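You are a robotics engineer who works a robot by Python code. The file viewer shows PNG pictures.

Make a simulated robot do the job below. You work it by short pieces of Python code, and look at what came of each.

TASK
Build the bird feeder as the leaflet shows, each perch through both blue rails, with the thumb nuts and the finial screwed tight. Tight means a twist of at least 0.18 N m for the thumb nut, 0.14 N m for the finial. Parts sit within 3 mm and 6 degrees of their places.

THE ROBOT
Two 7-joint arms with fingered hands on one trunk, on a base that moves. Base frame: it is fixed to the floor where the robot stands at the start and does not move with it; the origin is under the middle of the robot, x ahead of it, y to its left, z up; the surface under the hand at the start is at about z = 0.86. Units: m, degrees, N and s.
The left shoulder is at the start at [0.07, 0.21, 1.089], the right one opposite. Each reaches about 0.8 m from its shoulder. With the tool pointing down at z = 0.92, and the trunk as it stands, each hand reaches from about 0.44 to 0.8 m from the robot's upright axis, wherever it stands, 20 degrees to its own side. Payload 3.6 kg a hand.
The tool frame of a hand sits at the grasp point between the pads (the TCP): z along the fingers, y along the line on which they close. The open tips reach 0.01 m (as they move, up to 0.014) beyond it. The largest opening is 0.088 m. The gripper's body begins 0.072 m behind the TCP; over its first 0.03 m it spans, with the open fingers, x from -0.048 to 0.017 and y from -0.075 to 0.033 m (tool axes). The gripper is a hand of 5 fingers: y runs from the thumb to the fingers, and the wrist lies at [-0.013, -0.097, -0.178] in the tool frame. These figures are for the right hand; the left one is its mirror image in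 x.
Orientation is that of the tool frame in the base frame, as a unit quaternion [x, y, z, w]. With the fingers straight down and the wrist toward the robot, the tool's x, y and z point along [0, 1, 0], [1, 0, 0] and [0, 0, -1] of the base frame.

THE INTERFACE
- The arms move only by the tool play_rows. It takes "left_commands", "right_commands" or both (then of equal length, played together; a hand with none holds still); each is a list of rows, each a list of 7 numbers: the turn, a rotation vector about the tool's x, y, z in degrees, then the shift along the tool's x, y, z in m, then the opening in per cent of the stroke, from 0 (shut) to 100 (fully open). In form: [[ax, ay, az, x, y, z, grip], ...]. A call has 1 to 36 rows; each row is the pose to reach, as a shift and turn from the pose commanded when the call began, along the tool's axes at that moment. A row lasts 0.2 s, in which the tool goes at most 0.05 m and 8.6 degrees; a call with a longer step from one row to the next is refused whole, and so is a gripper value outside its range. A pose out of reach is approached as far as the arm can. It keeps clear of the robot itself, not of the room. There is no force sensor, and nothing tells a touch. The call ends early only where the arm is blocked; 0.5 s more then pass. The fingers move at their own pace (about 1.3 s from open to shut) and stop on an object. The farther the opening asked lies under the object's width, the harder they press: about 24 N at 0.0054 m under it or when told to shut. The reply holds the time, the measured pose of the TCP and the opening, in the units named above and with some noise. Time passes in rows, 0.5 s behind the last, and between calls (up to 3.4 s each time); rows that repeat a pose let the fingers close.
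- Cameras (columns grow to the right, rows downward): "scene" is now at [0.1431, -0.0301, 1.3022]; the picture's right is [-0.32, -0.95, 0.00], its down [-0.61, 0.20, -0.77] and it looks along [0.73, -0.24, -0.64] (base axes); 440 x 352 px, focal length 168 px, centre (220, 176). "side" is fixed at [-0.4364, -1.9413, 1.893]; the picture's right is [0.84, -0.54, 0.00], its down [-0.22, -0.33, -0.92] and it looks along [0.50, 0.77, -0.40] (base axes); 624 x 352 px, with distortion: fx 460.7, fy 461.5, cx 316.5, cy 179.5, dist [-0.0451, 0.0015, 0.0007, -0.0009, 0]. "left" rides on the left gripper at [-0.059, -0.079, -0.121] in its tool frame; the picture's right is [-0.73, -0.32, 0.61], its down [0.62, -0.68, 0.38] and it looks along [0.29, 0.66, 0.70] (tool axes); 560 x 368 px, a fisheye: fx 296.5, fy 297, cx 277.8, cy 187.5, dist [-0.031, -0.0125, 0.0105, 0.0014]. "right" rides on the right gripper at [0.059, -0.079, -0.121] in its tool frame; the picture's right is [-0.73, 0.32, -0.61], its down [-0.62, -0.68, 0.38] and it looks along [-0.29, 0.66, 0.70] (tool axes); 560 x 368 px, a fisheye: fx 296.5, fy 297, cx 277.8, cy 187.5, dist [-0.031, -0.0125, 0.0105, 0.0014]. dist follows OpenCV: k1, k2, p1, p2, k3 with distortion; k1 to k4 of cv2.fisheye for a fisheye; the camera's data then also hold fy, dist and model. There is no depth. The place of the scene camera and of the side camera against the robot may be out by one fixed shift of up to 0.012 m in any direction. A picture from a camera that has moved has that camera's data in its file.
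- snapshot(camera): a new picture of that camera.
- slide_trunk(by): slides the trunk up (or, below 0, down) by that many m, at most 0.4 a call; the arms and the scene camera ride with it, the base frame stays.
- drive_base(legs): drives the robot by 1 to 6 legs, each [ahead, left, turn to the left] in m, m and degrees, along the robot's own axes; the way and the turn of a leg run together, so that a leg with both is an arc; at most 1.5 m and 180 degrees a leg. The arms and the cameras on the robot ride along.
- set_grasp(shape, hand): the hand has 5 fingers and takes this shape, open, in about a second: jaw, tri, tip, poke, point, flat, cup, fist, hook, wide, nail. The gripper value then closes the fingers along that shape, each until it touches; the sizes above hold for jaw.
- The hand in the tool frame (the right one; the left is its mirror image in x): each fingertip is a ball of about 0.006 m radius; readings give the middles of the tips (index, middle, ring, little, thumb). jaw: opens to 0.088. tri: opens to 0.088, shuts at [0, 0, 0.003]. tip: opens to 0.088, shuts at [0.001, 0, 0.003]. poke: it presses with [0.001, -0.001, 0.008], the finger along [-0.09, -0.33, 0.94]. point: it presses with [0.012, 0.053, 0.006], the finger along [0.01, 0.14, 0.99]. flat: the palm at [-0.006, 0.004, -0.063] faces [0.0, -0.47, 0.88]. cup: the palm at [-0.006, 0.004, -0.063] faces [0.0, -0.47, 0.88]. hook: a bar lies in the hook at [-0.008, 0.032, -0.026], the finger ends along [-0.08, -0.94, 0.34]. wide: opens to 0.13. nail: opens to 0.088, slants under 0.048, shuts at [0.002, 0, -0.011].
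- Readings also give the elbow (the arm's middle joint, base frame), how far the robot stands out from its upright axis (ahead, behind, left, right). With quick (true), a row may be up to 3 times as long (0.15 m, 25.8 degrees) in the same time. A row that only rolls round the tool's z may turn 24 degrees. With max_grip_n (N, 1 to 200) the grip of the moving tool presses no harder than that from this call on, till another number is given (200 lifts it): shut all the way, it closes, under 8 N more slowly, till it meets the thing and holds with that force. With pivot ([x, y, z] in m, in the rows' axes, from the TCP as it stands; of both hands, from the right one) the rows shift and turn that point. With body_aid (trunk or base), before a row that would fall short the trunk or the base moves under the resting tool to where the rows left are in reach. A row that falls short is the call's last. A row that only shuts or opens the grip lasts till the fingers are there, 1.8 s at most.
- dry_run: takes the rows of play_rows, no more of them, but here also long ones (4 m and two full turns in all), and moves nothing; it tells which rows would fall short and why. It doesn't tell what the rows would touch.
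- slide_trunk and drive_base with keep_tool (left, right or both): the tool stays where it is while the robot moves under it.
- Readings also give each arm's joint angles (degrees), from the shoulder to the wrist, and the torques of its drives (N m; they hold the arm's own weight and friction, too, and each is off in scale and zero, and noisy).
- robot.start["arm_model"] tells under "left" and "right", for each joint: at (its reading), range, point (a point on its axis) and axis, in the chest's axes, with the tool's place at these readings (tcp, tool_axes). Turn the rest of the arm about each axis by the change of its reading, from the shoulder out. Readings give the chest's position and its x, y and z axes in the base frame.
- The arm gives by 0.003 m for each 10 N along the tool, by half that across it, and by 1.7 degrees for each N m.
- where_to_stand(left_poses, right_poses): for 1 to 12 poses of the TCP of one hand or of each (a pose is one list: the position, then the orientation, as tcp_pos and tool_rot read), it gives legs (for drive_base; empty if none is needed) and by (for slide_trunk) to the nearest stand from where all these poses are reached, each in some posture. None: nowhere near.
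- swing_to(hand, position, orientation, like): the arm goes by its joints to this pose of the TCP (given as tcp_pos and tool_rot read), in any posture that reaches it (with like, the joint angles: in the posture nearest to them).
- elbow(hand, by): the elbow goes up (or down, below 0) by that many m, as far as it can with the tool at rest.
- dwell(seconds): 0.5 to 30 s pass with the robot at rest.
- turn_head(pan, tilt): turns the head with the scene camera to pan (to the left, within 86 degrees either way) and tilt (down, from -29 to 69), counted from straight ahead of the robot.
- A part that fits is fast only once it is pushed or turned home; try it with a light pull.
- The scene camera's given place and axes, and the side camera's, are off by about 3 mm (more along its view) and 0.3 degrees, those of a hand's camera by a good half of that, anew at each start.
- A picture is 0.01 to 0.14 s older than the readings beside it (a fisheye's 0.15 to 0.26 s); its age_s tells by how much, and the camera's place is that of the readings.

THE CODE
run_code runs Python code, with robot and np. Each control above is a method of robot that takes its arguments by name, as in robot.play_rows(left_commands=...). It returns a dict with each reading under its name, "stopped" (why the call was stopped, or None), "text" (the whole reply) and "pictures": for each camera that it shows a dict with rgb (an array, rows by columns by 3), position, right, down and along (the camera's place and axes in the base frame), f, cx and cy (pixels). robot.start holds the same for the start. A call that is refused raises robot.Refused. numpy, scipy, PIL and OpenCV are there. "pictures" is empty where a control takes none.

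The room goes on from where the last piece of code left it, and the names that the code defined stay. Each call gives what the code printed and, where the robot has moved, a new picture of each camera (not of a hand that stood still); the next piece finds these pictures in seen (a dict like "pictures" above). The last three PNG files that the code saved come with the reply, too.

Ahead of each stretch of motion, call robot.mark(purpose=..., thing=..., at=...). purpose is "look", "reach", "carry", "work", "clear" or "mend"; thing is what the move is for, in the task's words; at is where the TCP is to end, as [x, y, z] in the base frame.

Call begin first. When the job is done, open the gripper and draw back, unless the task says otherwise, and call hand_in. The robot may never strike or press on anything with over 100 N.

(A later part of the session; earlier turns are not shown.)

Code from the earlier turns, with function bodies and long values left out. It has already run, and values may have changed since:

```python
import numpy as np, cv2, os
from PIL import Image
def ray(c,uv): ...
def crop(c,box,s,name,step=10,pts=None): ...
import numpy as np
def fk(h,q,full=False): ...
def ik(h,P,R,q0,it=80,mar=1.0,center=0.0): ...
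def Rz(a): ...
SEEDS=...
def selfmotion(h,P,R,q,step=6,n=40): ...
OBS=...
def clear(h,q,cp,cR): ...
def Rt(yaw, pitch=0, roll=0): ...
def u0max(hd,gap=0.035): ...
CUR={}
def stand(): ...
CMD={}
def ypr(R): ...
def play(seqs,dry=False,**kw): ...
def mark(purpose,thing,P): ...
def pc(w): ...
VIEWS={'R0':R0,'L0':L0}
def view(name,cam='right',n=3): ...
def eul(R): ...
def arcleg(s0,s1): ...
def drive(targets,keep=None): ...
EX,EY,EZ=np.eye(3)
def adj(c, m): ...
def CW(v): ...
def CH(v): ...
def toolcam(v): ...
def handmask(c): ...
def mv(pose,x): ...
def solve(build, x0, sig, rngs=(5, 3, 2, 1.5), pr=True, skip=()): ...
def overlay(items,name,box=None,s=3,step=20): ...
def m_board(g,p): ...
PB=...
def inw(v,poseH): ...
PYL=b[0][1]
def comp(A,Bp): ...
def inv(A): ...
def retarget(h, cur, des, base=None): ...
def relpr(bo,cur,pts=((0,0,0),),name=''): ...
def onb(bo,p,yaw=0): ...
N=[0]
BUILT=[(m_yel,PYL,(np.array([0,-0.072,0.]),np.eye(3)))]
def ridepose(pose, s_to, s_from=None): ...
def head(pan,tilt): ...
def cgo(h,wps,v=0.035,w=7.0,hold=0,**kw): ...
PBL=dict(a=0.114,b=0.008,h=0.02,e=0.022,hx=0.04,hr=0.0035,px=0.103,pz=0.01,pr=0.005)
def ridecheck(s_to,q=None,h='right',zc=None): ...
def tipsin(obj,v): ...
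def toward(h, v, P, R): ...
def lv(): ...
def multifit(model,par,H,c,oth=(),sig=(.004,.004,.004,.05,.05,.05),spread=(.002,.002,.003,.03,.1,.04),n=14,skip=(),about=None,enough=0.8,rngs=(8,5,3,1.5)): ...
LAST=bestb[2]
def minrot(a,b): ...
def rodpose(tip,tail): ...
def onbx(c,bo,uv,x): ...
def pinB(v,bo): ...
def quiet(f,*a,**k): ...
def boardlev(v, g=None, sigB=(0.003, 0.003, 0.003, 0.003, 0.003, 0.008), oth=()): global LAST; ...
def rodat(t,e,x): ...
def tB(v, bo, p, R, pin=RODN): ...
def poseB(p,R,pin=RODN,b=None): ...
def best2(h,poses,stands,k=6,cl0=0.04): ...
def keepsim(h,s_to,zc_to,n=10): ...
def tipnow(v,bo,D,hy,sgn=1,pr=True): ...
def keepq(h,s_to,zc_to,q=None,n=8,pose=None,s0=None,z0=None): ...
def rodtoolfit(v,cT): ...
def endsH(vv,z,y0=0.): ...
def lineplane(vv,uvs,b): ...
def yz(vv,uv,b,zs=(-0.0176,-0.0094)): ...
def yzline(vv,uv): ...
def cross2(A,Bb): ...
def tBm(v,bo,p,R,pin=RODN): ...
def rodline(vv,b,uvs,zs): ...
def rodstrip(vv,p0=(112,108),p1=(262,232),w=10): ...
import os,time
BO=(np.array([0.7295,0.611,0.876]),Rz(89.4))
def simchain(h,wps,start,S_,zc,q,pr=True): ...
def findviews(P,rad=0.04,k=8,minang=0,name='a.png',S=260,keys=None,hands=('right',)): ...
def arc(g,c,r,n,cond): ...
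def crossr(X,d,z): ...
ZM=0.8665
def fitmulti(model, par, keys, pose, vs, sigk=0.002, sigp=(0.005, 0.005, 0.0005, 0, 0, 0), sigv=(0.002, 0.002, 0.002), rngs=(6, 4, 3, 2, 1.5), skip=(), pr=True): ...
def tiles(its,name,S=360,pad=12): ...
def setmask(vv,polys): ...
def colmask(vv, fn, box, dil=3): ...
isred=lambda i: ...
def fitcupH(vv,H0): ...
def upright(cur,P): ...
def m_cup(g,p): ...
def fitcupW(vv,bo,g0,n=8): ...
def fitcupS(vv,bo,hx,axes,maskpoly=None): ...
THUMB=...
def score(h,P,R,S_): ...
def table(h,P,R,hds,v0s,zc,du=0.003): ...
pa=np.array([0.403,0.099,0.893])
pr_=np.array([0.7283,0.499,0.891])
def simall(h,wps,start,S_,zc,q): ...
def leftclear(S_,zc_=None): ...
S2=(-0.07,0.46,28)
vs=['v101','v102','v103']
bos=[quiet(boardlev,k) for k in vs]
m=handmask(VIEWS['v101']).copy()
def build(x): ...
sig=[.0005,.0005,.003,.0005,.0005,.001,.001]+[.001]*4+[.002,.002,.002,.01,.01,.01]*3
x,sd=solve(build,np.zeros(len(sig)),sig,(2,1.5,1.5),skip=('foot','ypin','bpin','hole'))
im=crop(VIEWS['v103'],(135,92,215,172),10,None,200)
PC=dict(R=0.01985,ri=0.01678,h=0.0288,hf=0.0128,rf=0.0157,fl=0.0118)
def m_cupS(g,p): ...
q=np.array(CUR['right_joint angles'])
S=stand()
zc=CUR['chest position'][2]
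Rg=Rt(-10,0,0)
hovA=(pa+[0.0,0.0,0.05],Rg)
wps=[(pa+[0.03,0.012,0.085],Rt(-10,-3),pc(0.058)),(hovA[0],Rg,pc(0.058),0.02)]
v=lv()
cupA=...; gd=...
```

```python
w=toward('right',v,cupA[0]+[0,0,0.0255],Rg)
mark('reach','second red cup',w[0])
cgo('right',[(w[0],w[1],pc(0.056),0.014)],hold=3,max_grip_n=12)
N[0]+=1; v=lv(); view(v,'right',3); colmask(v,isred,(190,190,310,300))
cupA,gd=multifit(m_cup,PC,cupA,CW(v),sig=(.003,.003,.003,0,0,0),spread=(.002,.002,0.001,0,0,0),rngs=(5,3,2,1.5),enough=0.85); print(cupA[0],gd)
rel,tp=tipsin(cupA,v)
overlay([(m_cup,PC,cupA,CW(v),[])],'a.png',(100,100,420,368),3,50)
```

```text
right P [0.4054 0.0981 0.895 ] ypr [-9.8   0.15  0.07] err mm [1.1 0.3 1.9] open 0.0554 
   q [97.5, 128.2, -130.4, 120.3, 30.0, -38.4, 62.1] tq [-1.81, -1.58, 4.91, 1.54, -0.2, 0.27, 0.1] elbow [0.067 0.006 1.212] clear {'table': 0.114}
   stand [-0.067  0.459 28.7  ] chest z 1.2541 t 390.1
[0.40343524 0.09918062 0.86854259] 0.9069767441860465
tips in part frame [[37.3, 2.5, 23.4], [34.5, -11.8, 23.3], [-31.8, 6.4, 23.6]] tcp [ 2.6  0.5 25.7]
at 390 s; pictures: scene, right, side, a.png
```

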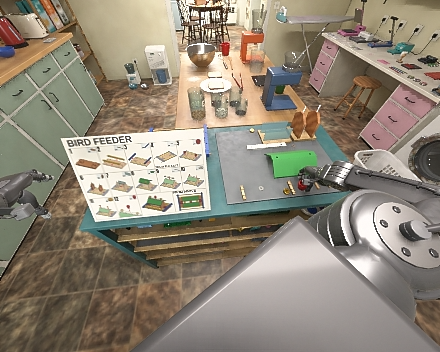

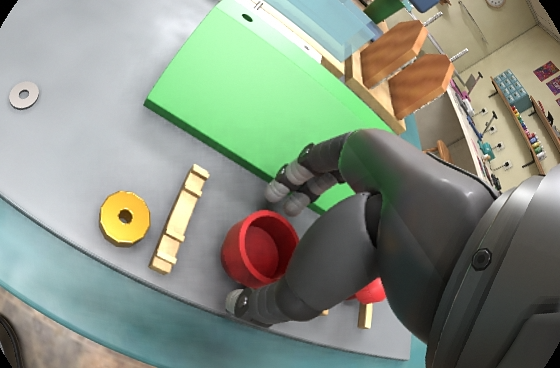

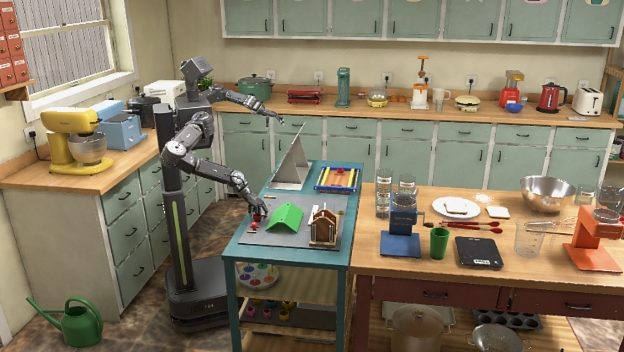

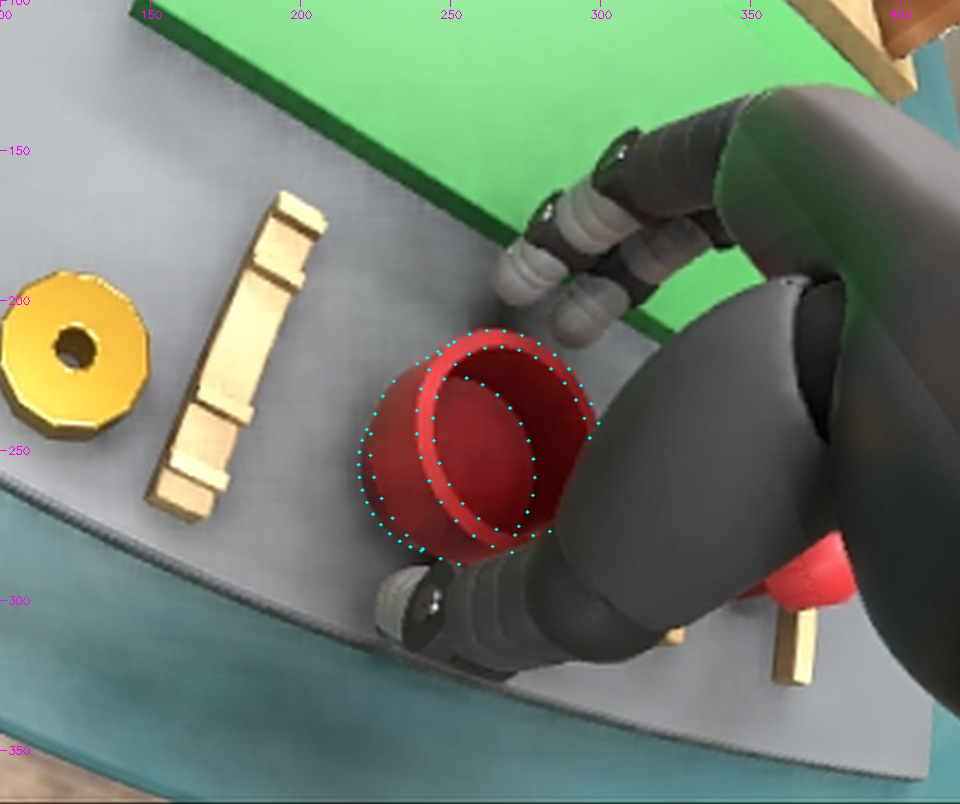

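```python
P0,R0=CMD['right']; P1=P0+[-0.0025,-0.0003,0]
play({'right':[(P1,R0,0)]*7},max_grip_n=12)
H0=comp(inv(toolcam(v)),cupA); H0=(H0[0]+R0.T@[0.0025,0,0],H0[1])
S3=(0.058,0.29,78)
tgt=(np.array([0.722,0.47,0.975]),Rt(15,0)); out=ridepose(tgt,S3); print(out[0].round(3),ypr(out[1]).round(1))
q=np.array(CUR['right_joint angles']); S=stand(); zc=CUR['chest position'][2]
for yw in (15,25,35):
    tgt=(np.array([0.70,0.44,0.985]),Rt(yw,0)); out=ridepose(tgt,S3)
    q1=simchain('right',[(P1+[0,0,0.06],R0,0),(P1+[0.03,0,0.09],R0,0),(out[0],out[1],0)],CMD['right'],S,zc,q)
    simchain('right',[(pr_+[0,0,0.05],Rt(12,0),0),(pr_,Rt(12,0),0)],tgt,S3,zc,q1)
```

```text
right P [0.4026 0.0998 0.8948] ypr [-9.8   0.15  0.07] err mm [0.7 2.4 1.7] open 0.0314 
   q [97.3, 128.6, -130.3, 120.8, 29.8, -38.5, 62.1] tq [-1.56, -1.48, 4.39, 1.56, -0.21, 0.24, 0.19] elbow [0.067 0.002 1.214] clear {'table': 0.115}
   stand [-0.067  0.459 28.7  ] chest z 1.2541 t 392.1
[0.502 0.073 0.975] [-34.3   0.    0. ]
     [0.402 0.097 0.953] [-10.  -0.  -0.] [  89.  131. -116.  127.   41.  -43.   57.] [16, 0.142, 'table', 0.0]
     [0.432 0.097 0.983] [-10.  -0.  -0.] [  87.  127. -108.  124.   49.  -46.   54.] [18, 0.187, 'table', 0.0]
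     [0.465 0.07  0.985] [-34.   0.   0.] [  93.  119. -110.  118.   43.  -63.   77.] [18, 0.203, 'table', 0.0]
     [0.728 0.499 0.941] [12.  0.  0.] [  96.  103. -120.  104.   42.  -59.   88.] [19, 0.078, 'leaf', 0.0]
     [0.728 0.499 0.891] [12.  0.  0.] [  93.   97. -128.   99.   37.  -52.   98.] [19, 0.081, 'leaf', 0.0]
     [0.402 0.097 0.953] [-10.  -0.  -0.] [  89.  131. -116.  127.   41.  -43.   57.] [16, 0.142, 'table', 0.0]
     [0.432 0.097 0.983] [-10.  -0.  -0.] [  87.  127. -108.  124.   49.  -46.   54.] [18, 0.187, 'table', 0.0]
     [0.465 0.07  0.985] [-24.   0.   0.] [  91.  121. -108.  117.   47.  -55.   66.] [23, 0.203, 'table', 0.0]
     [0.728 0.499 0.941] [12.  0.  0.] [  95.  103. -120.  104.   42.  -59.   88.] [22, 0.082, 'leaf', 0.0001]
     [0.728 0.499 0.891] [12.  0.  0.] [  93.   97. -128.   99.   37.  -52.   98.] [19, 0.081, 'leaf', 0.0]
     [0.402 0.097 0.953] [-10.  -0.  -0.] [  89.  131. -116.  127.   41.  -43.   57.] [16, 0.142, 'table', 0.0]
     [0.432 0.097 0.983] [-10.  -0.  -0.] [  87.  127. -108.  124.   49.  -46.   54.] [18, 0.187, 'table', 0.0]
     [0.465 0.07  0.985] [-14.   0.   0.] [  88.  122. -107.  116.   52.  -46.   53.] [23, 0.203, 'table', 0.0]
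     [0.728 0.499 0.941] [12.  0.  0.] [  95.  103. -119.  104.   42.  -59.   88.] [22, 0.082, 'leaf', 0.0001]
     [0.728 0.499 0.891] [12.  0.  0.] [  92.   97. -127.   99.   37.  -52.   99.] [20, 0.081, 'leaf', 0.0]
at 392 s; pictures: scene, right, side
```

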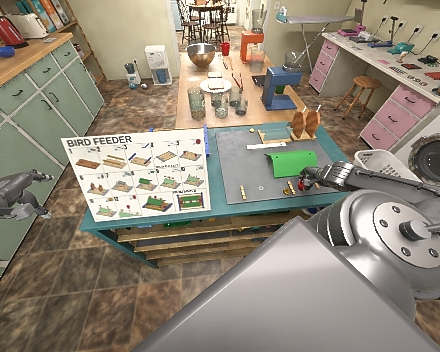

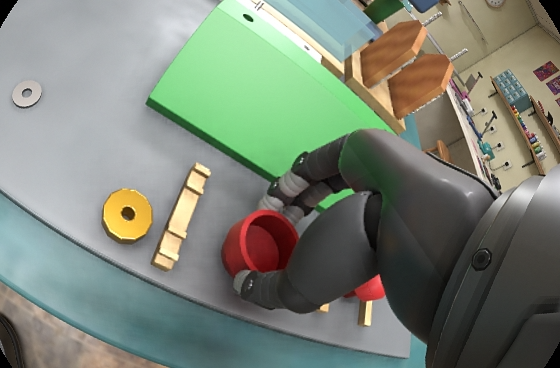

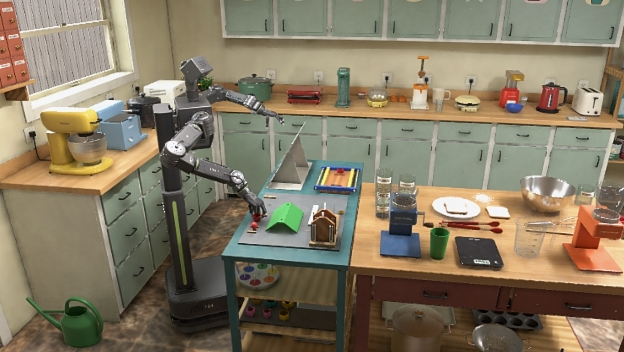

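```python
tgt=(np.array([0.70,0.44,0.985]),Rt(22,0)); out=ridepose(tgt,S3)
mark('carry','second red cup',pr_)
cgo('right',[(P1+[0,0,0.012],R0,0,0.007),(P1+[0,0,0.06],R0,0,0.02),(out[0],out[1],0,0.025)],hold=3,max_grip_n=12)
N[0]+=1; v=lv(); view(v,'right',3); Hc,cur=fitcupH(v,H0)
overlay([(m_cup,PC,Hc,CH(v),[])],'a.png',(180,150,340,310),4,50)
def arcpts(s0,s1,n=10):
    a,l,t=arcleg(np.array(s0),np.array(s1)); p=np.array(s0[:2],float); out=[]
    for i in range(n):
        h_=np.radians(s0[2]+t*(i+0.5)/n); p=p+np.array([a*np.cos(h_)-l*np.sin(h_),a*np.sin(h_)+l*np.cos(h_)])/n; out.append((p[0],p[1],s0[2]+t*(i+1)/n))
    return out
for s_ in arcpts(stand(),S3): print(np.round(s_,3),round(u0max(s_[2])-s_[0],3),ridepose(CMD['right'],stand(),s_)[0].round(3))
print(ridecheck(S3))
```

```text
right P [0.4648 0.0706 0.9878] ypr [-27.5    0.02   0.11] err mm [-0.4  0.9  2.8] open 0.0318 
   q [94.3, 121.6, -109.6, 118.1, 45.5, -58.4, 67.9] tq [0.25, -1.47, 5.36, 0.83, -0.43, 0.22, 0.15] elbow [0.107 0.004 1.235] clear {}
   stand [-0.067  0.459 28.7  ] chest z 1.2552 t 394.8
v107 cup in hand [-2.1 -0.9 26.9] axis world [-0.007 -0.013  1.   ] good 0.93
tips in part frame [[21.8, 6.1, 23.8], [22.1, -9.3, 24.0], [-22.8, 6.7, 25.0]] tcp [ 1.3  2.2 26.9]
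[-0.062  0.438 33.63 ] 0.092 [0.502 0.096 0.985]
[-0.055  0.417 38.56 ] 0.083 [0.536 0.125 0.985]
[-0.046  0.397 43.49 ] 0.073 [0.568 0.157 0.985]
[-0.035  0.379 48.42 ] 0.063 [0.597 0.192 0.985]
[-0.023  0.361 53.35 ] 0.053 [0.623 0.229 0.985]
[-0.009  0.344 58.28 ] 0.043 [0.646 0.268 0.985]
[ 0.006  0.328 63.21 ] 0.032 [0.665 0.309 0.985]
[ 0.022  0.314 68.14 ] 0.022 [0.68  0.352 0.985]
[ 0.04   0.301 73.07 ] 0.012 [0.692 0.395 0.985]
[ 0.058  0.29  78.   ] 0.002 [0.7   0.44  0.985]
{'leaf': 0.076, 'jars': 0.251, 'grinder': 0.36, 'gables': 0.196, 'panes': 0.165, 'table': 0.207}
at 395 s; pictures: scene, right, side, a.png
```

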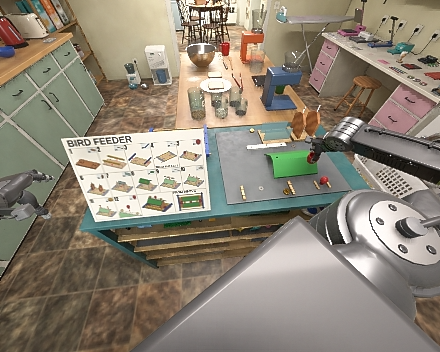

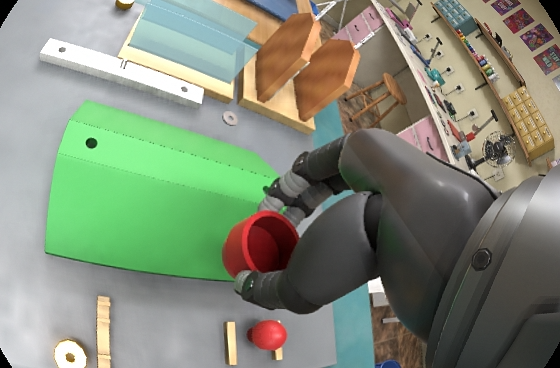

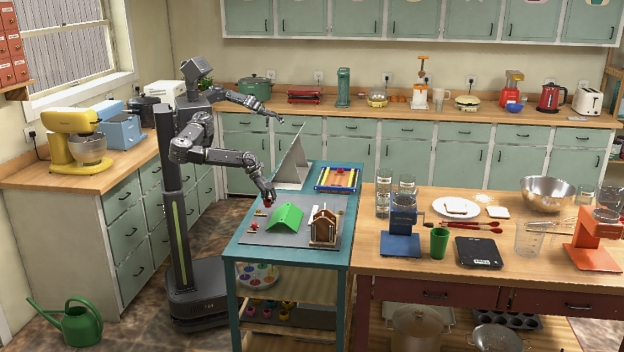

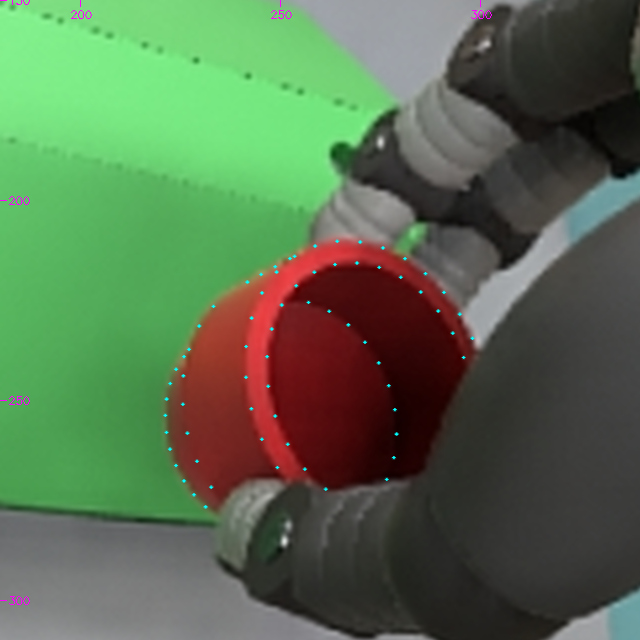

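```python
crop(VIEWS['v107'],(220,0,380,140),7,'a.png',10)
crop(VIEWS['v106'],(330,0,490,140),7,'b.png',10)
```

```text
at 395 s; pictures: a.png, b.png
```

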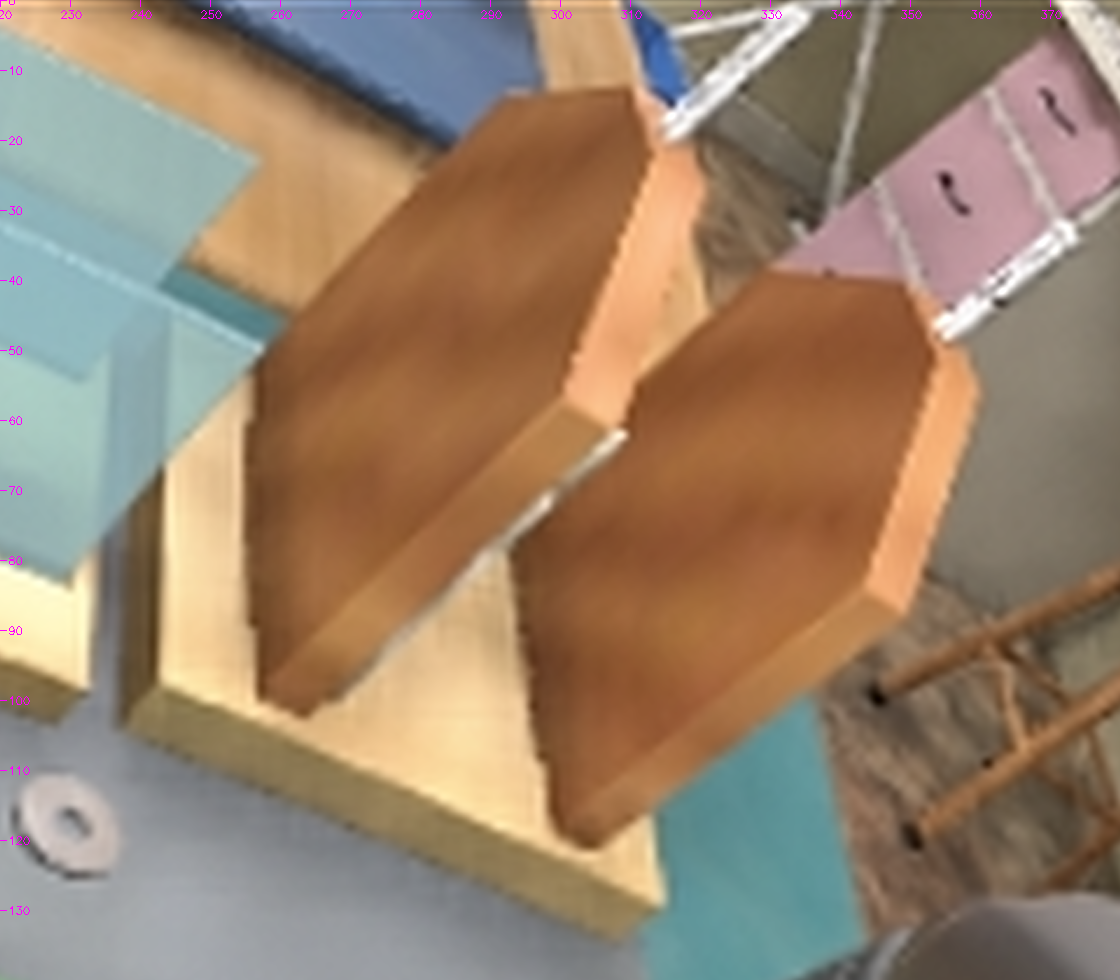

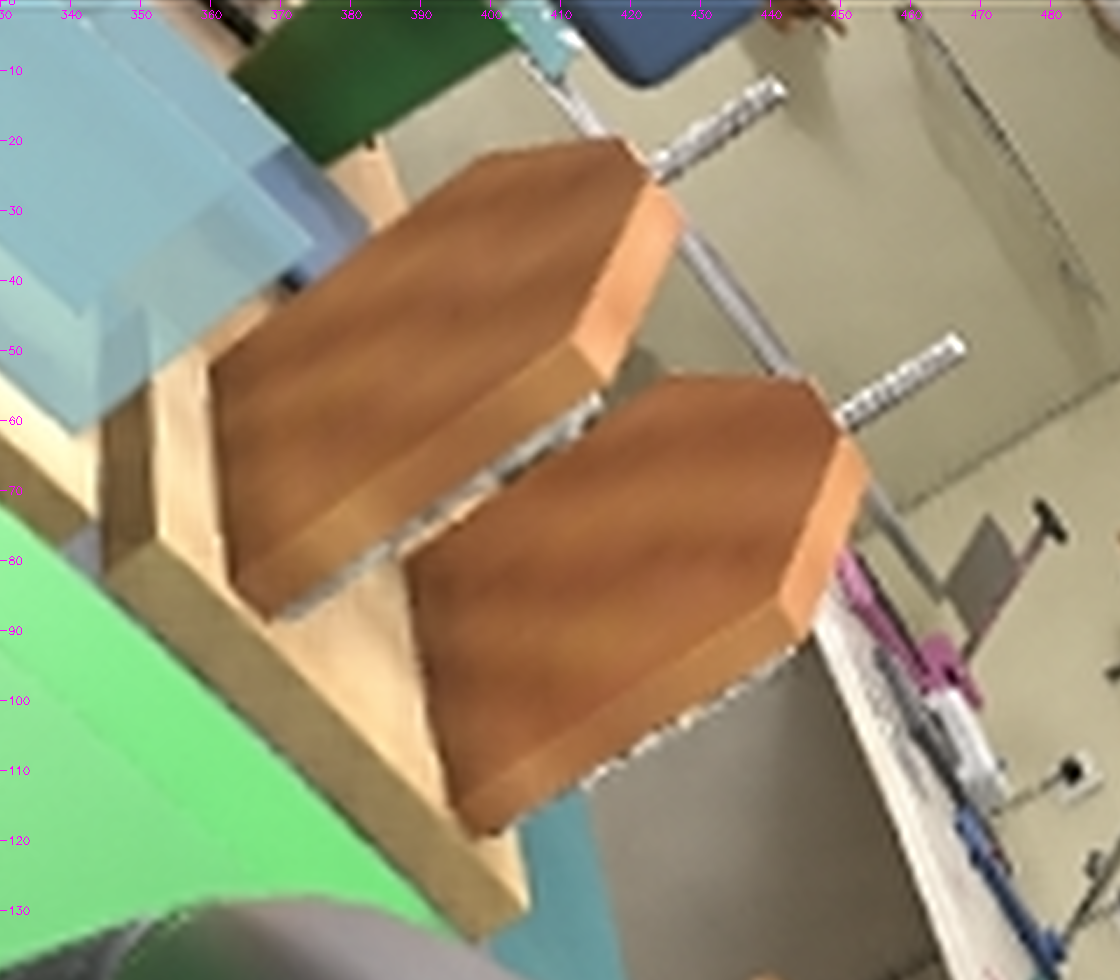

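```python
def m_gab(g,p):
    t,w,hs,h,f=p['t'],p['w'],p['hs'],p['h'],p['f']
    V_=[(-w,0),(w,0),(w,hs),(f,h),(-f,h),(-w,hs)]; nn=[]
    for i in range(6):
        a=np.array(V_[i]);b=np.array(V_[(i+1)%6]); d=(b-a)/np.linalg.norm(b-a); nn.append(np.array([0,d[1],-d[0]]))
    for i in range(6):
        a=V_[i];b=V_[(i+1)%6]; g.cur='body' if i else 'bottom'
        for sx in(-1,1): g.line((sx*t,*a),(sx*t,*b),[16,14,8,4,8,14][i],[sx*EX,nn[i]])
        g.line((-t,*a),(t,*a),3,[nn[i],nn[i-1]])
    g.cur='stud'; g.sil((0,0,h+0.001),(0,0,p['ht']-0.001),p['r'],6); g.circle((0,0,p['ht']),p['r'],n=8,face=1)
    g.occ.append((np.array([-t,-w,0]),np.array([t,w,hs]))); g.occ.append((np.array([-t,-(w+f)/2,hs-0.002]),np.array([t,(w+f)/2,(hs+h)/2]))); g.occ.append((np.array([-t,-f,hs]),np.array([t,f,h])))
    if p.get('ten',0):
        g.cur='tenon'; g.box([-t,-p['tl'],-p['td']],[t,p['tl'],0.0],(3,12,4))
    if p.get('grv',0):
        g.cur='groove'
        for sy in(-1,1):
            for o in(-1,1):
                y0=sy*p['gy']+o*p['gw']; y1=y0+o*p['gt']
                g.box([t,min(y0,y1),0.0],[t+p['gd'],max(y0,y1),p['hg']],(0,0,8))
PG=dict(t=0.006,w=0.05,hs=0.08,h=0.11,f=0.013,r=0.003,ht=0.145,tl=0.03,td=0.016,gy=0.038,gw=0.002,gt=0.003,gd=0.006,hg=0.075,ten=0,grv=0)
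def tri2(pairs):
    A=np.zeros((3,3)); b=np.zeros(3)
    for k,uv in pairs:
        c=CW(k); d=ray(c,np.array(uv,float)); d/=np.linalg.norm(d); M=np.eye(3)-np.outer(d,d); A+=M; b+=M@c['position']
    return np.linalg.solve(A,b)
print('G1 near shoulder +v',tri2([('v107',(300.3,56.5)),('v106',(411.5,48.5))]).round(4),'near bottom',tri2([('v107',(256.7,99)),('v106',(362.7,83))]).round(4),'far shoulder',tri2([('v107',(292,13.5)),('v106',(398,22.3))]).round(4),'top near',tri2([('v107',(313,22)),('v106',(422.5,26.5))]).round(4))
print('G2 near shoulder +v',tri2([('v107',(343.3,83.5)),('v106',(441,86))]).round(4),'near bottom',tri2([('v107',(298.7,118)),('v106',(394.5,115))]).round(4),'far shoulder',tri2([('v107',(330,38.5)),('v106',(425.5,53.3))]).round(4),'stud',tri2([('v107',(373,33)),('v106',(467,49.5))]).round(4))
```

```text
G1 near shoulder +v [0.6865 0.0065 0.9675] near bottom [0.6858 0.0073 0.8833] far shoulder [0.79   0.0067 0.966 ] top near [0.7268 0.0053 0.9963]
G2 near shoulder +v [ 0.6877 -0.0646  0.9673] near bottom [ 0.6873 -0.0635  0.8831] far shoulder [ 0.7852 -0.0621  0.9682] stud [ 0.7346 -0.0672  1.0318]
at 395 s; pictures: none, as the robot has not moved
```

```python
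PG.update(hs=0.084,h=0.113,ht=0.148)
G1p=(np.array([0.736,0.0008,0.8832]),Rz(-90)); G2p=(np.array([0.737,-0.070,0.8832]),Rz(-90))
vs=['v105','v106','v107']; keys=['t','w','hs','h','f','r','ht']; nk=len(keys)
def build(x):
    par=dict(PG); par.update({k:PG[k]+x[i] for i,k in enumerate(keys)}); out=[]
    a=mv(G1p,x[nk:nk+6]); b=mv(G2p,x[nk+6:nk+12])
    for j,k in enumerate(vs):
        s_=x[nk+12+6*j:nk+18+6*j]; c=adj(CW(k),s_)
        out+=[(m_gab,par,a,c,[]),(m_gab,par,b,c,[(m_gab,par,a)])]
    return out
sig=[.0005,.002,.003,.003,.002,.001,.003]+[.003,.003,.002,.005,.005,.02]*2+[.001,.001,.001,.003,.003,.003]*3
x,sd=solve(build,np.zeros(len(sig)),sig,(3,2,1.5,1.5)); it=build(x); PG=it[0][1]; G1p=it[0][2]; G2p=it[1][2]
print({k:round(PG[k]*1000,1) for k in keys},(sd[:nk]*1000).round(1)); print(G1p[0].round(4),eul(G1p[1]).round(1),G2p[0].round(4),eul(G2p[1]).round(1))
tiles([it[0:2],it[2:4],it[4:6]],'a.png',560,5)
```

```text
fit n/med px: [(114, 0.17), (103, 0.2), (107, 0.15), (107, 0.2), (113, 0.21), (113, 0.19)]
{'t': np.float64(6.0), 'w': np.float64(49.3), 'hs': np.float64(85.5), 'h': np.float64(116.2), 'f': np.float64(13.3), 'r': np.float64(2.3), 'ht': np.float64(149.9)} [0.1 0.5 0.4 0.5 0.4 0.1 0.8]
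[0.7352 0.0014 0.8822] [-89.1  -0.   -0.3] [ 0.7354 -0.0687  0.8826] [-89.   -0.2  -0.2]
at 395 s; pictures: a.png
```

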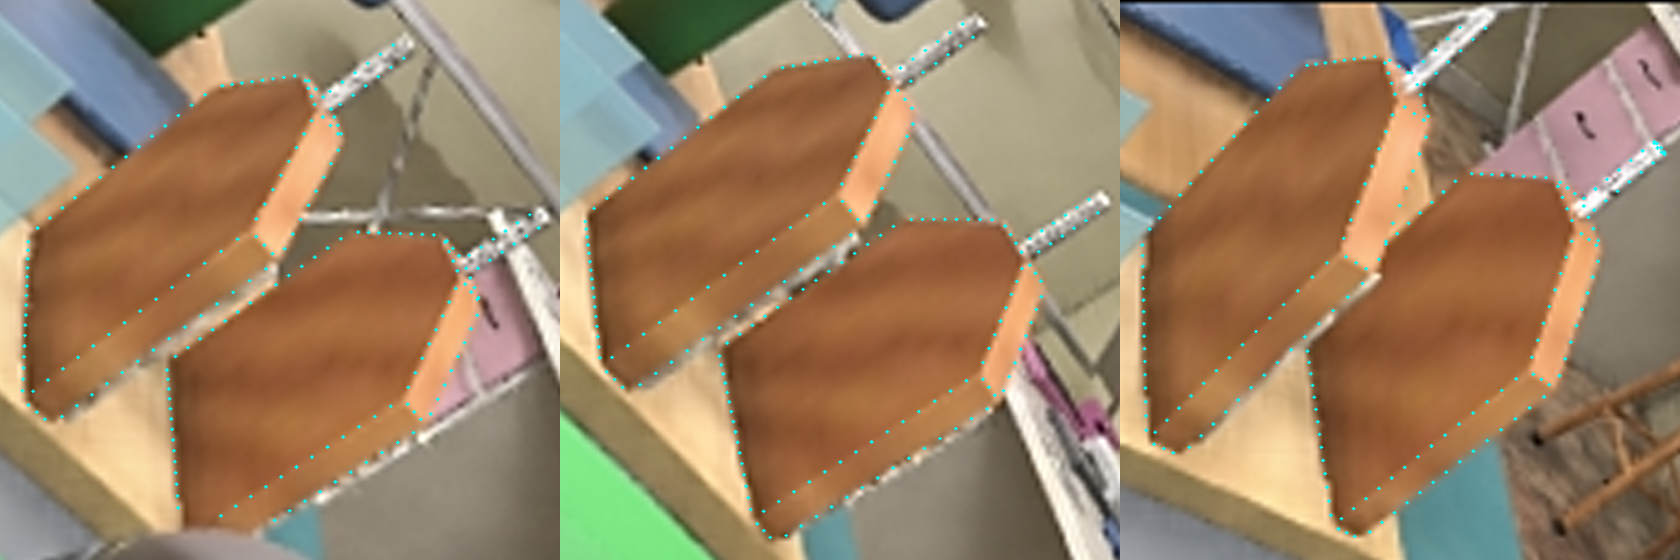

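```python
q=np.array(CUR['right_joint angles']); S=stand(); zc=CUR['chest position'][2]
g1=np.array([0.7352,0.0014,0.9824]); g2=np.array([0.7354,-0.0687,0.9824]); sr=np.array([0.7287,0.535,0.976]); sl=np.array([0.730,0.685,0.976]); up=np.array([0,0,1.])
OBS['gables']=([0.68,-0.09,0.8],[0.79,0.01,1.0])
res=[]
for hd in (55,62,70,78,85):
  for v0 in (0.2,0.25,0.3,0.35):
    for z2 in (zc,zc+0.05):
        S_=(u0max(hd)-0.003,v0,hd); st=ridepose(CMD['right'],S,S_); st=(st[0]+[0,0,z2-zc],st[1])
        w1=[(pr_+[0,-0.03,0.06],Rt(10,0)),(pr_,Rt(10,0)),(pr_+[0,0,0.08],Rt(10,0))]
        q1,m1,c1,e1=simall('right',w1,st,S_,z2,q)
        if m1<0: continue
        w2=[(np.array([0.735,0.15,1.06]),Rt(-70,0)),(g1+up*0.075,Rt(-89,0)),(g1,Rt(-89,0)),(g1+up*0.05,Rt(-89,0))]
        q2,m2,c2,e2=simall('right',w2,w1[-1],S_,z2,q1)
        if m2<0: continue
        w3=[(np.array([0.72,0.25,1.07]),Rt(-45,0)),(np.array([0.729,0.48,1.04]),Rt(80,0)),(sr+up*0.05,Rt(89.5,0)),(sr,Rt(89.5,0))]
        q3,m3,c3,e3=simall('right',w3,w2[-1],S_,z2,q2)
        res.append((round(min(min(m1,m2,m3)/15,min(c1,c2,c3)/0.04),2),np.round(S_,3),round(z2,3),round(m1),round(m2),round(m3),round(c1,3),round(c2,3),round(c3,3),q2.round(0),q3.round(0)))
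res.sort(key=lambda x:-x[0])
for r in res[:10]: print(*r)
```

```text
0.07 [ 0.028  0.35  55.   ] 1.255 21 1 2 0.075 0.084 0.125 [ 29. 112. -73.  72.  87. -71. 114.] [ 42.  61. -33.  65.  91. -66. -47.]
0.07 [ 0.028  0.35  55.   ] 1.305 20 1 1 0.071 0.084 0.125 [ 38. 107. -82.  69.  83. -69. 117.] [ 46.  61. -48.  60. 101. -56. -53.]
0.07 [ 0.034  0.3   62.   ] 1.255 20 1 1 0.078 0.084 0.125 [ 37. 118. -84.  79.  88. -70. 119.] [ 41.  68. -39.  67.  98. -59. -43.]
0.07 [ 0.034  0.3   62.   ] 1.305 18 1 1 0.074 0.084 0.125 [ 45. 113. -92.  76.  83. -68. 123.] [ 44.  67. -52.  62. 106. -51. -50.]
0.07 [ 0.034  0.35  62.   ] 1.255 21 1 3 0.076 0.084 0.125 [ 52. 119. -93.  72.  82. -72. 111.] [ 52.  81. -64.  73. 116. -50. -50.]
0.07 [ 0.034  0.35  62.   ] 1.305 14 1 2 0.073 0.084 0.125 [  65.  115. -104.   69.   77.  -71.  114.] [ 57.  78. -78.  68. 125. -43. -58.]
0.07 [ 0.044  0.25  70.   ] 1.255 18 1 1 0.08 0.084 0.125 [ 44. 125. -93.  85.  87. -71. 124.] [ 42.  78. -50.  69. 108. -50. -41.]
0.07 [ 0.044  0.25  70.   ] 1.305 15 1 1 0.077 0.084 0.125 [  52.  120. -101.   82.   83.  -69.  127.] [ 44.  75. -59.  64. 114. -44. -48.]
0.07 [ 0.044  0.3   70.   ] 1.255 18 1 3 0.079 0.084 0.125 [  57.  128. -100.   79.   82.  -73.  116.] [ 55.  88. -74.  75. 122. -44. -48.]
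0.07 [ 0.044  0.3   70.   ] 1.305 10 1 2 0.077 0.084 0.125 [  67.  124. -109.   77.   76.  -71.  119.] [ 57.  84. -83.  71. 129. -38. -56.]
at 395 s; pictures: none, as the robot has not moved
```

```python
S_=(0.044,0.27,70); z2=zc; st=ridepose(CMD['right'],S,S_)
w1=[(pr_+[0,-0.03,0.06],Rt(10,0),0),(pr_,Rt(10,0),0),(pr_+[0,0,0.08],Rt(10,0),0)]
q1=simchain('right',w1,st,S_,z2,q)
w2=[(np.array([0.735,0.15,1.06]),Rt(-70,0),0),(g1+up*0.075,Rt(-89,0),0),(g1,Rt(-89,0),0),(g1+up*0.05,Rt(-89,0),0)]
q2=simchain('right',w2,w1[-1][:2],S_,z2,q1)
w3=[(np.array([0.72,0.25,1.07]),Rt(-45,0),0),(np.array([0.729,0.48,1.04]),Rt(80,0),0),(sr+up*0.05,Rt(89.5,0),0),(sr,Rt(89.5,0),0)]
q3=simchain('right',w3,w2[-1][:2],S_,z2,q2)
for z2 in (1.255,1.35,1.42):
    print(z2); table('right',g1+up*0.04,Rt(-89,0),(50,65,80),(0.0,0.1,0.2,0.3,0.35,0.4),z2)
```

```text
[0.728 0.469 0.951] [10.  0.  0.] [  98.   90. -121.  100.   45.  -60.   89.] [20, 0.087, 'leaf', 0.0]
     [0.728 0.499 0.891] [10.  0.  0.] [  90.   78. -126.   90.   43.  -51.  101.] [21, 0.081, 'leaf', 0.0]
     [0.728 0.499 0.971] [10.  0.  0.] [ 101.   86. -121.   97.   48.  -63.   88.] [18, 0.079, 'leaf', 0.0]
     [0.735 0.15  1.06 ] [-70.   0.   0.] [ 44. 124. -76. 101.  78. -80. 126.] [1, 0.088, 'leaf', 0.0001]
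     [0.735 0.001 1.057] [-89.   0.   0.] [ 48. 129. -92.  83.  86. -74. 119.] [3, 0.154, 'gables', 0.0]
     [0.735 0.001 0.982] [-89.   0.   0.] [  51.  121. -104.   80.   84.  -66.  125.] [11, 0.084, 'gables', 0.0]
     [0.735 0.001 1.032] [-89.   0.   0.] [ 49. 126. -96.  83.  85. -72. 121.] [9, 0.107, 'gables', 0.0]
     [0.72 0.25 1.07] [-45.   0.   0.] [ 42. 122. -66. 112.  70. -79. 119.] [2, 0.148, 'gables', 0.0]
     [0.729 0.48  1.04 ] [80.  0.  0.] [ 49.  98. -62.  86. 114. -44. -30.] [6, 0.125, 'leaf', 0.0002]
     [0.729 0.535 1.026] [90.  0.  0.] [ 52.  85. -57.  75. 111. -53. -39.] [28, 0.141, 'leaf', 0.0]
     [0.729 0.535 0.976] [90.  0.  0.] [ 47.  82. -60.  72. 114. -47. -44.] [31, 0.14, 'leaf', 0.0]
1.255
          0.00     0.10     0.20     0.30     0.35     0.40
  50  53/15/12 50/23/12 49/17/12 51/24/12 52/27/12 54/30/12
  65  48/22/12 47/19/12 47/23/12 50/26/12 52/28/12 54/32/12
  80  45/18/12 45/19/12 46/21/12 50/25/12 53/28/12 55/20/11
1.35
          0.00     0.10     0.20     0.30     0.35     0.40
  50  54/18/12 52/27/12 51/34/12 53/22/12 54/24/12 56/25/12
  65  50/27/12 49/24/12 49/33/12 52/39/12 54/42/12 56/33/12
  80  47/27/12 47/32/12 48/35/12 52/16/12 54/14/12 57/27/12
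1.42
          0.00     0.10     0.20     0.30     0.35     0.40
  50  57/ 3/12 54/ 6/12 54/10/12 55/17/12 56/22/12 58/28/12
  65  53/ 5/12 51/ 7/12 52/26/12 54/40/12 56/ 8/12 58/13/12
  80  50/20/12 49/29/12 51/42/12 54/44/12 57/37/12 59/26/12
at 395 s; pictures: none, as the robot has not moved
```

```python
res=[]
for hd in (62,70,78,85):
  for v0 in (0.2,0.25,0.3,0.35):
    S_=(u0max(hd)-0.003,v0,hd); st=ridepose(CMD['right'],S,S_)
    w1=[(pr_+[0,-0.03,0.06],Rt(10,0)),(pr_,Rt(10,0)),(pr_+[0,0,0.04],Rt(10,0))]
    q1,m1,c1,e1=simall('right',w1,st,S_,zc,q)
    if m1<8: continue
    for dz in (0.0,0.06,0.11):
      for pit in (0,-20):
        z2=zc+dz; s2=(w1[-1][0]+[0,0,dz],w1[-1][1])
        w2=[(np.array([0.735,0.2,1.04]),Rt(-35,pit)),(g1+[0,0.03,0.075],Rt(-80,pit*0.6)),(g1+up*0.055,Rt(-89,0)),(g1,Rt(-89,0)),(g1+up*0.04,Rt(-89,0))]
        q2,m2,c2,e2=simall('right',w2,s2,S_,z2,q1)
        if m2<0: continue
        w3=[(g1+[0,0.03,0.09],Rt(-80,0)),(np.array([0.73,0.2,1.07]),Rt(-20,0)),(np.array([0.729,0.42,1.04]),Rt(70,0)),(sr+up*0.05,Rt(89.5,0)),(sr,Rt(89.5,0))]
        q3,m3,c3,e3=simall('right',w3,w2[-1],S_,z2,q2)
        res.append((round(min(min(m1,m2,m3)/15,min(c1,c2,c3)/0.04),2),np.round(S_,3),round(z2,3),pit,round(m1),round(m2),round(m3),round(c1,3),round(c2,3),round(c3,3),q2.round(0),q3.round(0)))
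res.sort(key=lambda x:-x[0])
for r in res[:10]: print(*r)
```

```text
0.21 [ 0.034  0.35  62.   ] 1.365 -20 21 3 3 0.076 0.084 0.14 [  98.  114. -128.   62.   63.  -72.  114.] [  69.   71. -107.   59.  150.  -35.  -76.]
0.2 [ 0.057  0.3   78.   ] 1.365 -20 15 4 3 0.079 0.084 0.14 [  98.  137. -120.   69.   56.  -76.  113.] [-56.  97.   1.  70.   5.  27.  83.]
0.07 [ 0.034  0.2   62.   ] 1.255 -20 18 1 1 0.077 0.084 0.14 [ 26. 114. -67.  86.  87. -79. 132.] [ 54.  46. -30.  47.  76. -68. -45.]
0.07 [ 0.034  0.2   62.   ] 1.315 0 18 1 1 0.077 0.084 0.14 [ 37. 106. -78.  82.  80. -77. 135.] [ 56.  45. -44.  37.  89. -58. -53.]
0.07 [ 0.034  0.2   62.   ] 1.315 -20 18 1 1 0.077 0.084 0.14 [ 41. 106. -81.  82.  79. -78. 135.] [ 56.  45. -44.  37.  89. -58. -53.]
0.07 [ 0.034  0.25  62.   ] 1.255 0 19 1 1 0.078 0.084 0.14 [ 41. 115. -80.  83.  82. -78. 126.] [ 51.  60. -43.  59.  92. -61. -42.]
0.07 [ 0.034  0.25  62.   ] 1.255 -20 19 1 1 0.078 0.084 0.14 [ 42. 115. -80.  83.  82. -78. 126.] [ 50.  60. -42.  59.  92. -61. -42.]
0.07 [ 0.034  0.25  62.   ] 1.315 0 19 1 1 0.078 0.084 0.14 [ 56. 109. -95.  80.  76. -76. 129.] [ 54.  58. -61.  52. 105. -51. -50.]
0.07 [ 0.034  0.25  62.   ] 1.315 -20 19 1 1 0.078 0.084 0.14 [ 61. 109. -98.  80.  74. -78. 129.] [ 54.  58. -60.  52. 105. -51. -50.]
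0.07 [ 0.034  0.25  62.   ] 1.365 0 19 1 1 0.078 0.084 0.14 [  79.  105. -118.   75.   71.  -75.  130.] [ 59.  54. -80.  41. 125. -43. -63.]
at 395 s; pictures: none, as the robot has not moved
```

```python
def jointpath(h,qa,qb,S_,zc,n=15):
    cp=np.array([S_[0],S_[1],zc]); cR=Rz(S_[2]); out=[]
    for t in np.linspace(0,1,n):
        q_=qa+(qb-qa)*t; P,R=fk(h,q_); out.append((cR@P+cp,cR@R,min(clear(h,q_,cp,cR).values())))
    return out
def postures(h,P,R,S_,zc,step=12):
    cp=np.array([S_[0],S_[1],zc]); cR=Rz(S_[2]); Pl=cR.T@(P-cp); Rl=cR.T@R; out=[]
    for s in SEEDS[h]:
        q_,ep,er=ik(h,Pl,Rl,s,it=40)
        if ep<1e-3 and er<0.3 and not any(np.abs(q_-o).max()<step*1.2 for o in out): out+=selfmotion(h,Pl,Rl,q_,step=step,n=20)
    return out
res=[]; t0=time.time()
for hd in (62,70,78):
  for v0 in (0.2,0.26,0.32):
    S_=(u0max(hd)-0.003,v0,hd); st=ridepose(CMD['right'],S,S_)
    w1=[(pr_+[0,-0.03,0.06],Rt(10,0)),(pr_,Rt(10,0)),(pr_+[0,0,0.06],Rt(10,0))]
    q1,m1,c1,e1=simall('right',w1,st,S_,zc,q)
    if m1<8: continue
    for dz in (0.0,0.06):
        z2=zc+dz; hv=(g1+[0,0.0,0.075],Rt(-89,0))
        for qh in postures('right',*hv,S_,z2,step=18):
            if np.abs(qh-q1).max()>150: continue
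            w2=[(g1,Rt(-89,0)),(g1+up*0.04,Rt(-89,0))]
            q2,m2,c2,e2=simall('right',w2,hv,S_,z2,qh)
            if m2<8: continue
            w3=[(g1+[0,0.03,0.09],Rt(-80,0)),(np.array([0.73,0.2,1.07]),Rt(-20,0)),(np.array([0.729,0.42,1.04]),Rt(70,0)),(sr+up*0.05,Rt(89.5,0)),(sr,Rt(89.5,0))]
            q3,m3,c3,e3=simall('right',w3,w2[-1],S_,z2,q2)
            res.append((round(min(min(m1,m2,m3)/15,min(c1,c2,c3)/0.04),2),np.round(S_,3),round(z2,3),round(m1),round(m2),round(m3),round(c2,3),round(c3,3),q1.round(0),qh.round(0),q3.round(0)))
res.sort(key=lambda x:-x[0])
for r in res[:12]: print(*r)
print(time.time()-t0)
```

```text
1.02 [ 0.034  0.32  62.   ] 1.255 21 20 15 0.084 0.14 [  97.   79. -122.   95.   48.  -57.   89.] [ 26. 122. -82.  77.  97. -65. 114.] [ 42.  74. -46.  70. 105. -55. -45.]
0.97 [ 0.034  0.26  62.   ] 1.315 19 17 15 0.084 0.14 [  95.   68. -121.   87.   52.  -58.   91.] [ 23. 114. -77.  81.  91. -66. 127.] [ 39.  52. -25.  54.  83. -62. -49.]
0.82 [ 0.057  0.26  78.   ] 1.315 16 30 12 0.084 0.14 [ 101.   98. -123.  101.   44.  -63.   90.] [  15.  122. -110.   83.  120.  -38.  115.] [  3.  90. -36.  73. -41.  31. 120.]
0.82 [ 0.057  0.26  78.   ] 1.315 16 27 12 0.084 0.14 [ 101.   98. -123.  101.   44.  -63.   90.] [  27.  124. -111.   83.  109.  -45.  120.] [-20.  91. -15.  73. -39.  31. 119.]
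0.8 [ 0.044  0.2   70.   ] 1.315 19 16 12 0.084 0.14 [  95.   71. -121.   85.   53.  -59.   93.] [ 35. 119. -88.  87.  90. -68. 133.] [ 39.  59. -35.  53.  92. -55. -46.]
0.78 [ 0.044  0.32  70.   ] 1.315 18 29 12 0.084 0.14 [ 100.   94. -123.  102.   44.  -60.   87.] [  38.  121. -106.   75.   98.  -54.  116.] [-54. 108.   0.  72.   6.  30.  87.]
0.78 [ 0.057  0.26  78.   ] 1.315 16 23 12 0.084 0.14 [ 101.   98. -123.  101.   44.  -63.   90.] [  39.  127. -112.   83.   99.  -52.  122.] [-39. 100.  -8.  73. -11.  27. 101.]
0.76 [ 0.044  0.2   70.   ] 1.255 19 17 11 0.084 0.14 [  95.   71. -121.   85.   53.  -59.   93.] [ 22. 127. -80.  89. 100. -67. 127.] [ 38.  61. -23.  60.  83. -64. -39.]
0.76 [ 0.044  0.26  70.   ] 1.255 20 19 11 0.084 0.14 [  98.   82. -123.   94.   48.  -60.   92.] [ 32. 128. -90.  84.  97. -65. 120.] [ 43.  80. -53.  71. 111. -49. -42.]
0.72 [ 0.034  0.32  62.   ] 1.315 21 15 11 0.084 0.14 [  97.   79. -122.   95.   48.  -57.   89.] [ 50. 115. -94.  75.  82. -70. 119.] [ 48.  71. -64.  64. 115. -46. -54.]
0.71 [ 0.057  0.26  78.   ] 1.315 16 21 11 0.084 0.14 [ 101.   98. -123.  101.   44.  -63.   90.] [  51.  130. -112.   83.   89.  -61.  123.] [-44. 106. -12.  73.  10.  27.  87.]
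0.7 [ 0.044  0.32  70.   ] 1.315 18 23 10 0.084 0.14 [ 100.   94. -123.  102.   44.  -60.   87.] [  51.  123. -107.   75.   89.  -62.  117.] [-56. 115.  -8.  72.  26.  31.  74.]
22.774822473526
at 395 s; pictures: none, as the robot has not moved
```

```python
S3=(0.031,0.32,62); print(ridecheck(S3))
drive([S3])
cur=comp(CMD['right'],Hc); hole=onb(BO,(-0.112,0,0))[0]
def withyaw(cur,tool,yaw):
    # the held part upright, turned so that the tool has this yaw
    R=minrot(cur[1][:,2],EZ); return Rz(yaw-ypr(R@tool[1])[0])@R@cur[1]
Rc=withyaw(cur,CMD['right'],8)
w1=retarget('right',cur,(hole+[-0.005,-0.03,0.06],Rc)); w2=retarget('right',cur,(hole+[-0.001,-0.002,0.022],Rc))
wps=[(w1[0],w1[1],0),(w2[0],w2[1],0,0.012)]
simchain('right',wps,CMD['right'],stand(),CUR['chest position'][2],np.array(CUR['right_joint angles']))
cgo('right',wps,v=0.03,hold=4,max_grip_n=12)
BUILT.append((m_cupS,PC,(np.array([0.112,0,-0.0125]),np.eye(3))))
N[0]+=1; v=lv(); view(v,'right',3)
Hc2,cur=fitcupH(v,Hc); bo=boardlev(v,oth=[(m_cupS,PC,cur)]); rel=relpr(bo,cur); relpr(bo,inw(v,Hc))
overlay(LAST+[(m_cup,PC,Hc2,CH(v),[])],'a.png',(0,0,420,368),3,50)
```

```text
{'leaf': 0.143, 'jars': 0.269, 'grinder': 0.336, 'gables': 0.199, 'panes': 0.154, 'table': 0.207}
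left P [0.13   0.8724 1.0931] ypr [46.93 14.97  0.08] err mm [0. 0. 0.] open 0.0878 
   q [91.5, 61.6, -94.7, 124.6, 43.6, -55.9, 63.6] tq [12.64, -1.53, 8.23, 0.13, -0.52, 0.29, 0.12] elbow [-0.267  0.753  1.258] clear {}
right P [0.6912 0.2895 0.9886] ypr [5.97 0.15 0.05] err mm [0. 0. 0.] open 0.0318 
   q [94.3, 121.6, -109.6, 118.2, 45.4, -58.5, 67.9] tq [0.19, -1.56, 5.49, 0.44, -0.29, 0.27, 0.09] elbow [0.431 0.036 1.234] clear {}
   stand [ 0.03   0.322 61.9  ] chest z 1.2549 t 397.0
     [0.724 0.472 0.963] [ 8. -0. -1.] [  97.   84. -118.   99.   47.  -61.   86.] [19, 0.082, 'leaf', 0.0]
     [0.728 0.5   0.925] [ 8. -0. -1.] [  92.   76. -121.   92.   47.  -56.   93.] [21, 0.074, 'leaf', 0.0]
right P [0.7285 0.4983 0.9255] ypr [ 8.12 -0.33 -0.6 ] err mm [ 0.7 -1.2  0.6] open 0.0318 
   q [88.7, 77.3, -116.9, 92.9, 45.4, -56.4, 92.5] tq [9.16, 0.28, 5.2, -0.42, -0.41, 0.01, 0.14] elbow [0.551 0.228 1.246] clear {'leaf': 0.076}
   stand [ 0.029  0.322 61.8  ] chest z 1.2581 t 400.4
v108 cup in hand [-2.3 -0.7 26.8] axis world [ 0.006 -0.02   1.   ] good 0.91
tips in part frame [[21.7, 6.7, 23.5], [22.1, -8.7, 24.0], [-21.2, 5.4, 25.2]] tcp [ 1.3  2.8 26.8]
   board [0.73   0.6094 0.8756] [89.26 -0.09  0.  ] good 0.93 n 262
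 rel mm [[-113.13, -1.0, 21.26]] ypr [-71.34  -0.01   1.1 ]
 rel mm [[-112.99, -0.81, 21.19]] ypr [-71.34   0.26   0.25]
at 400 s; pictures: scene, right, left, side, a.png
```

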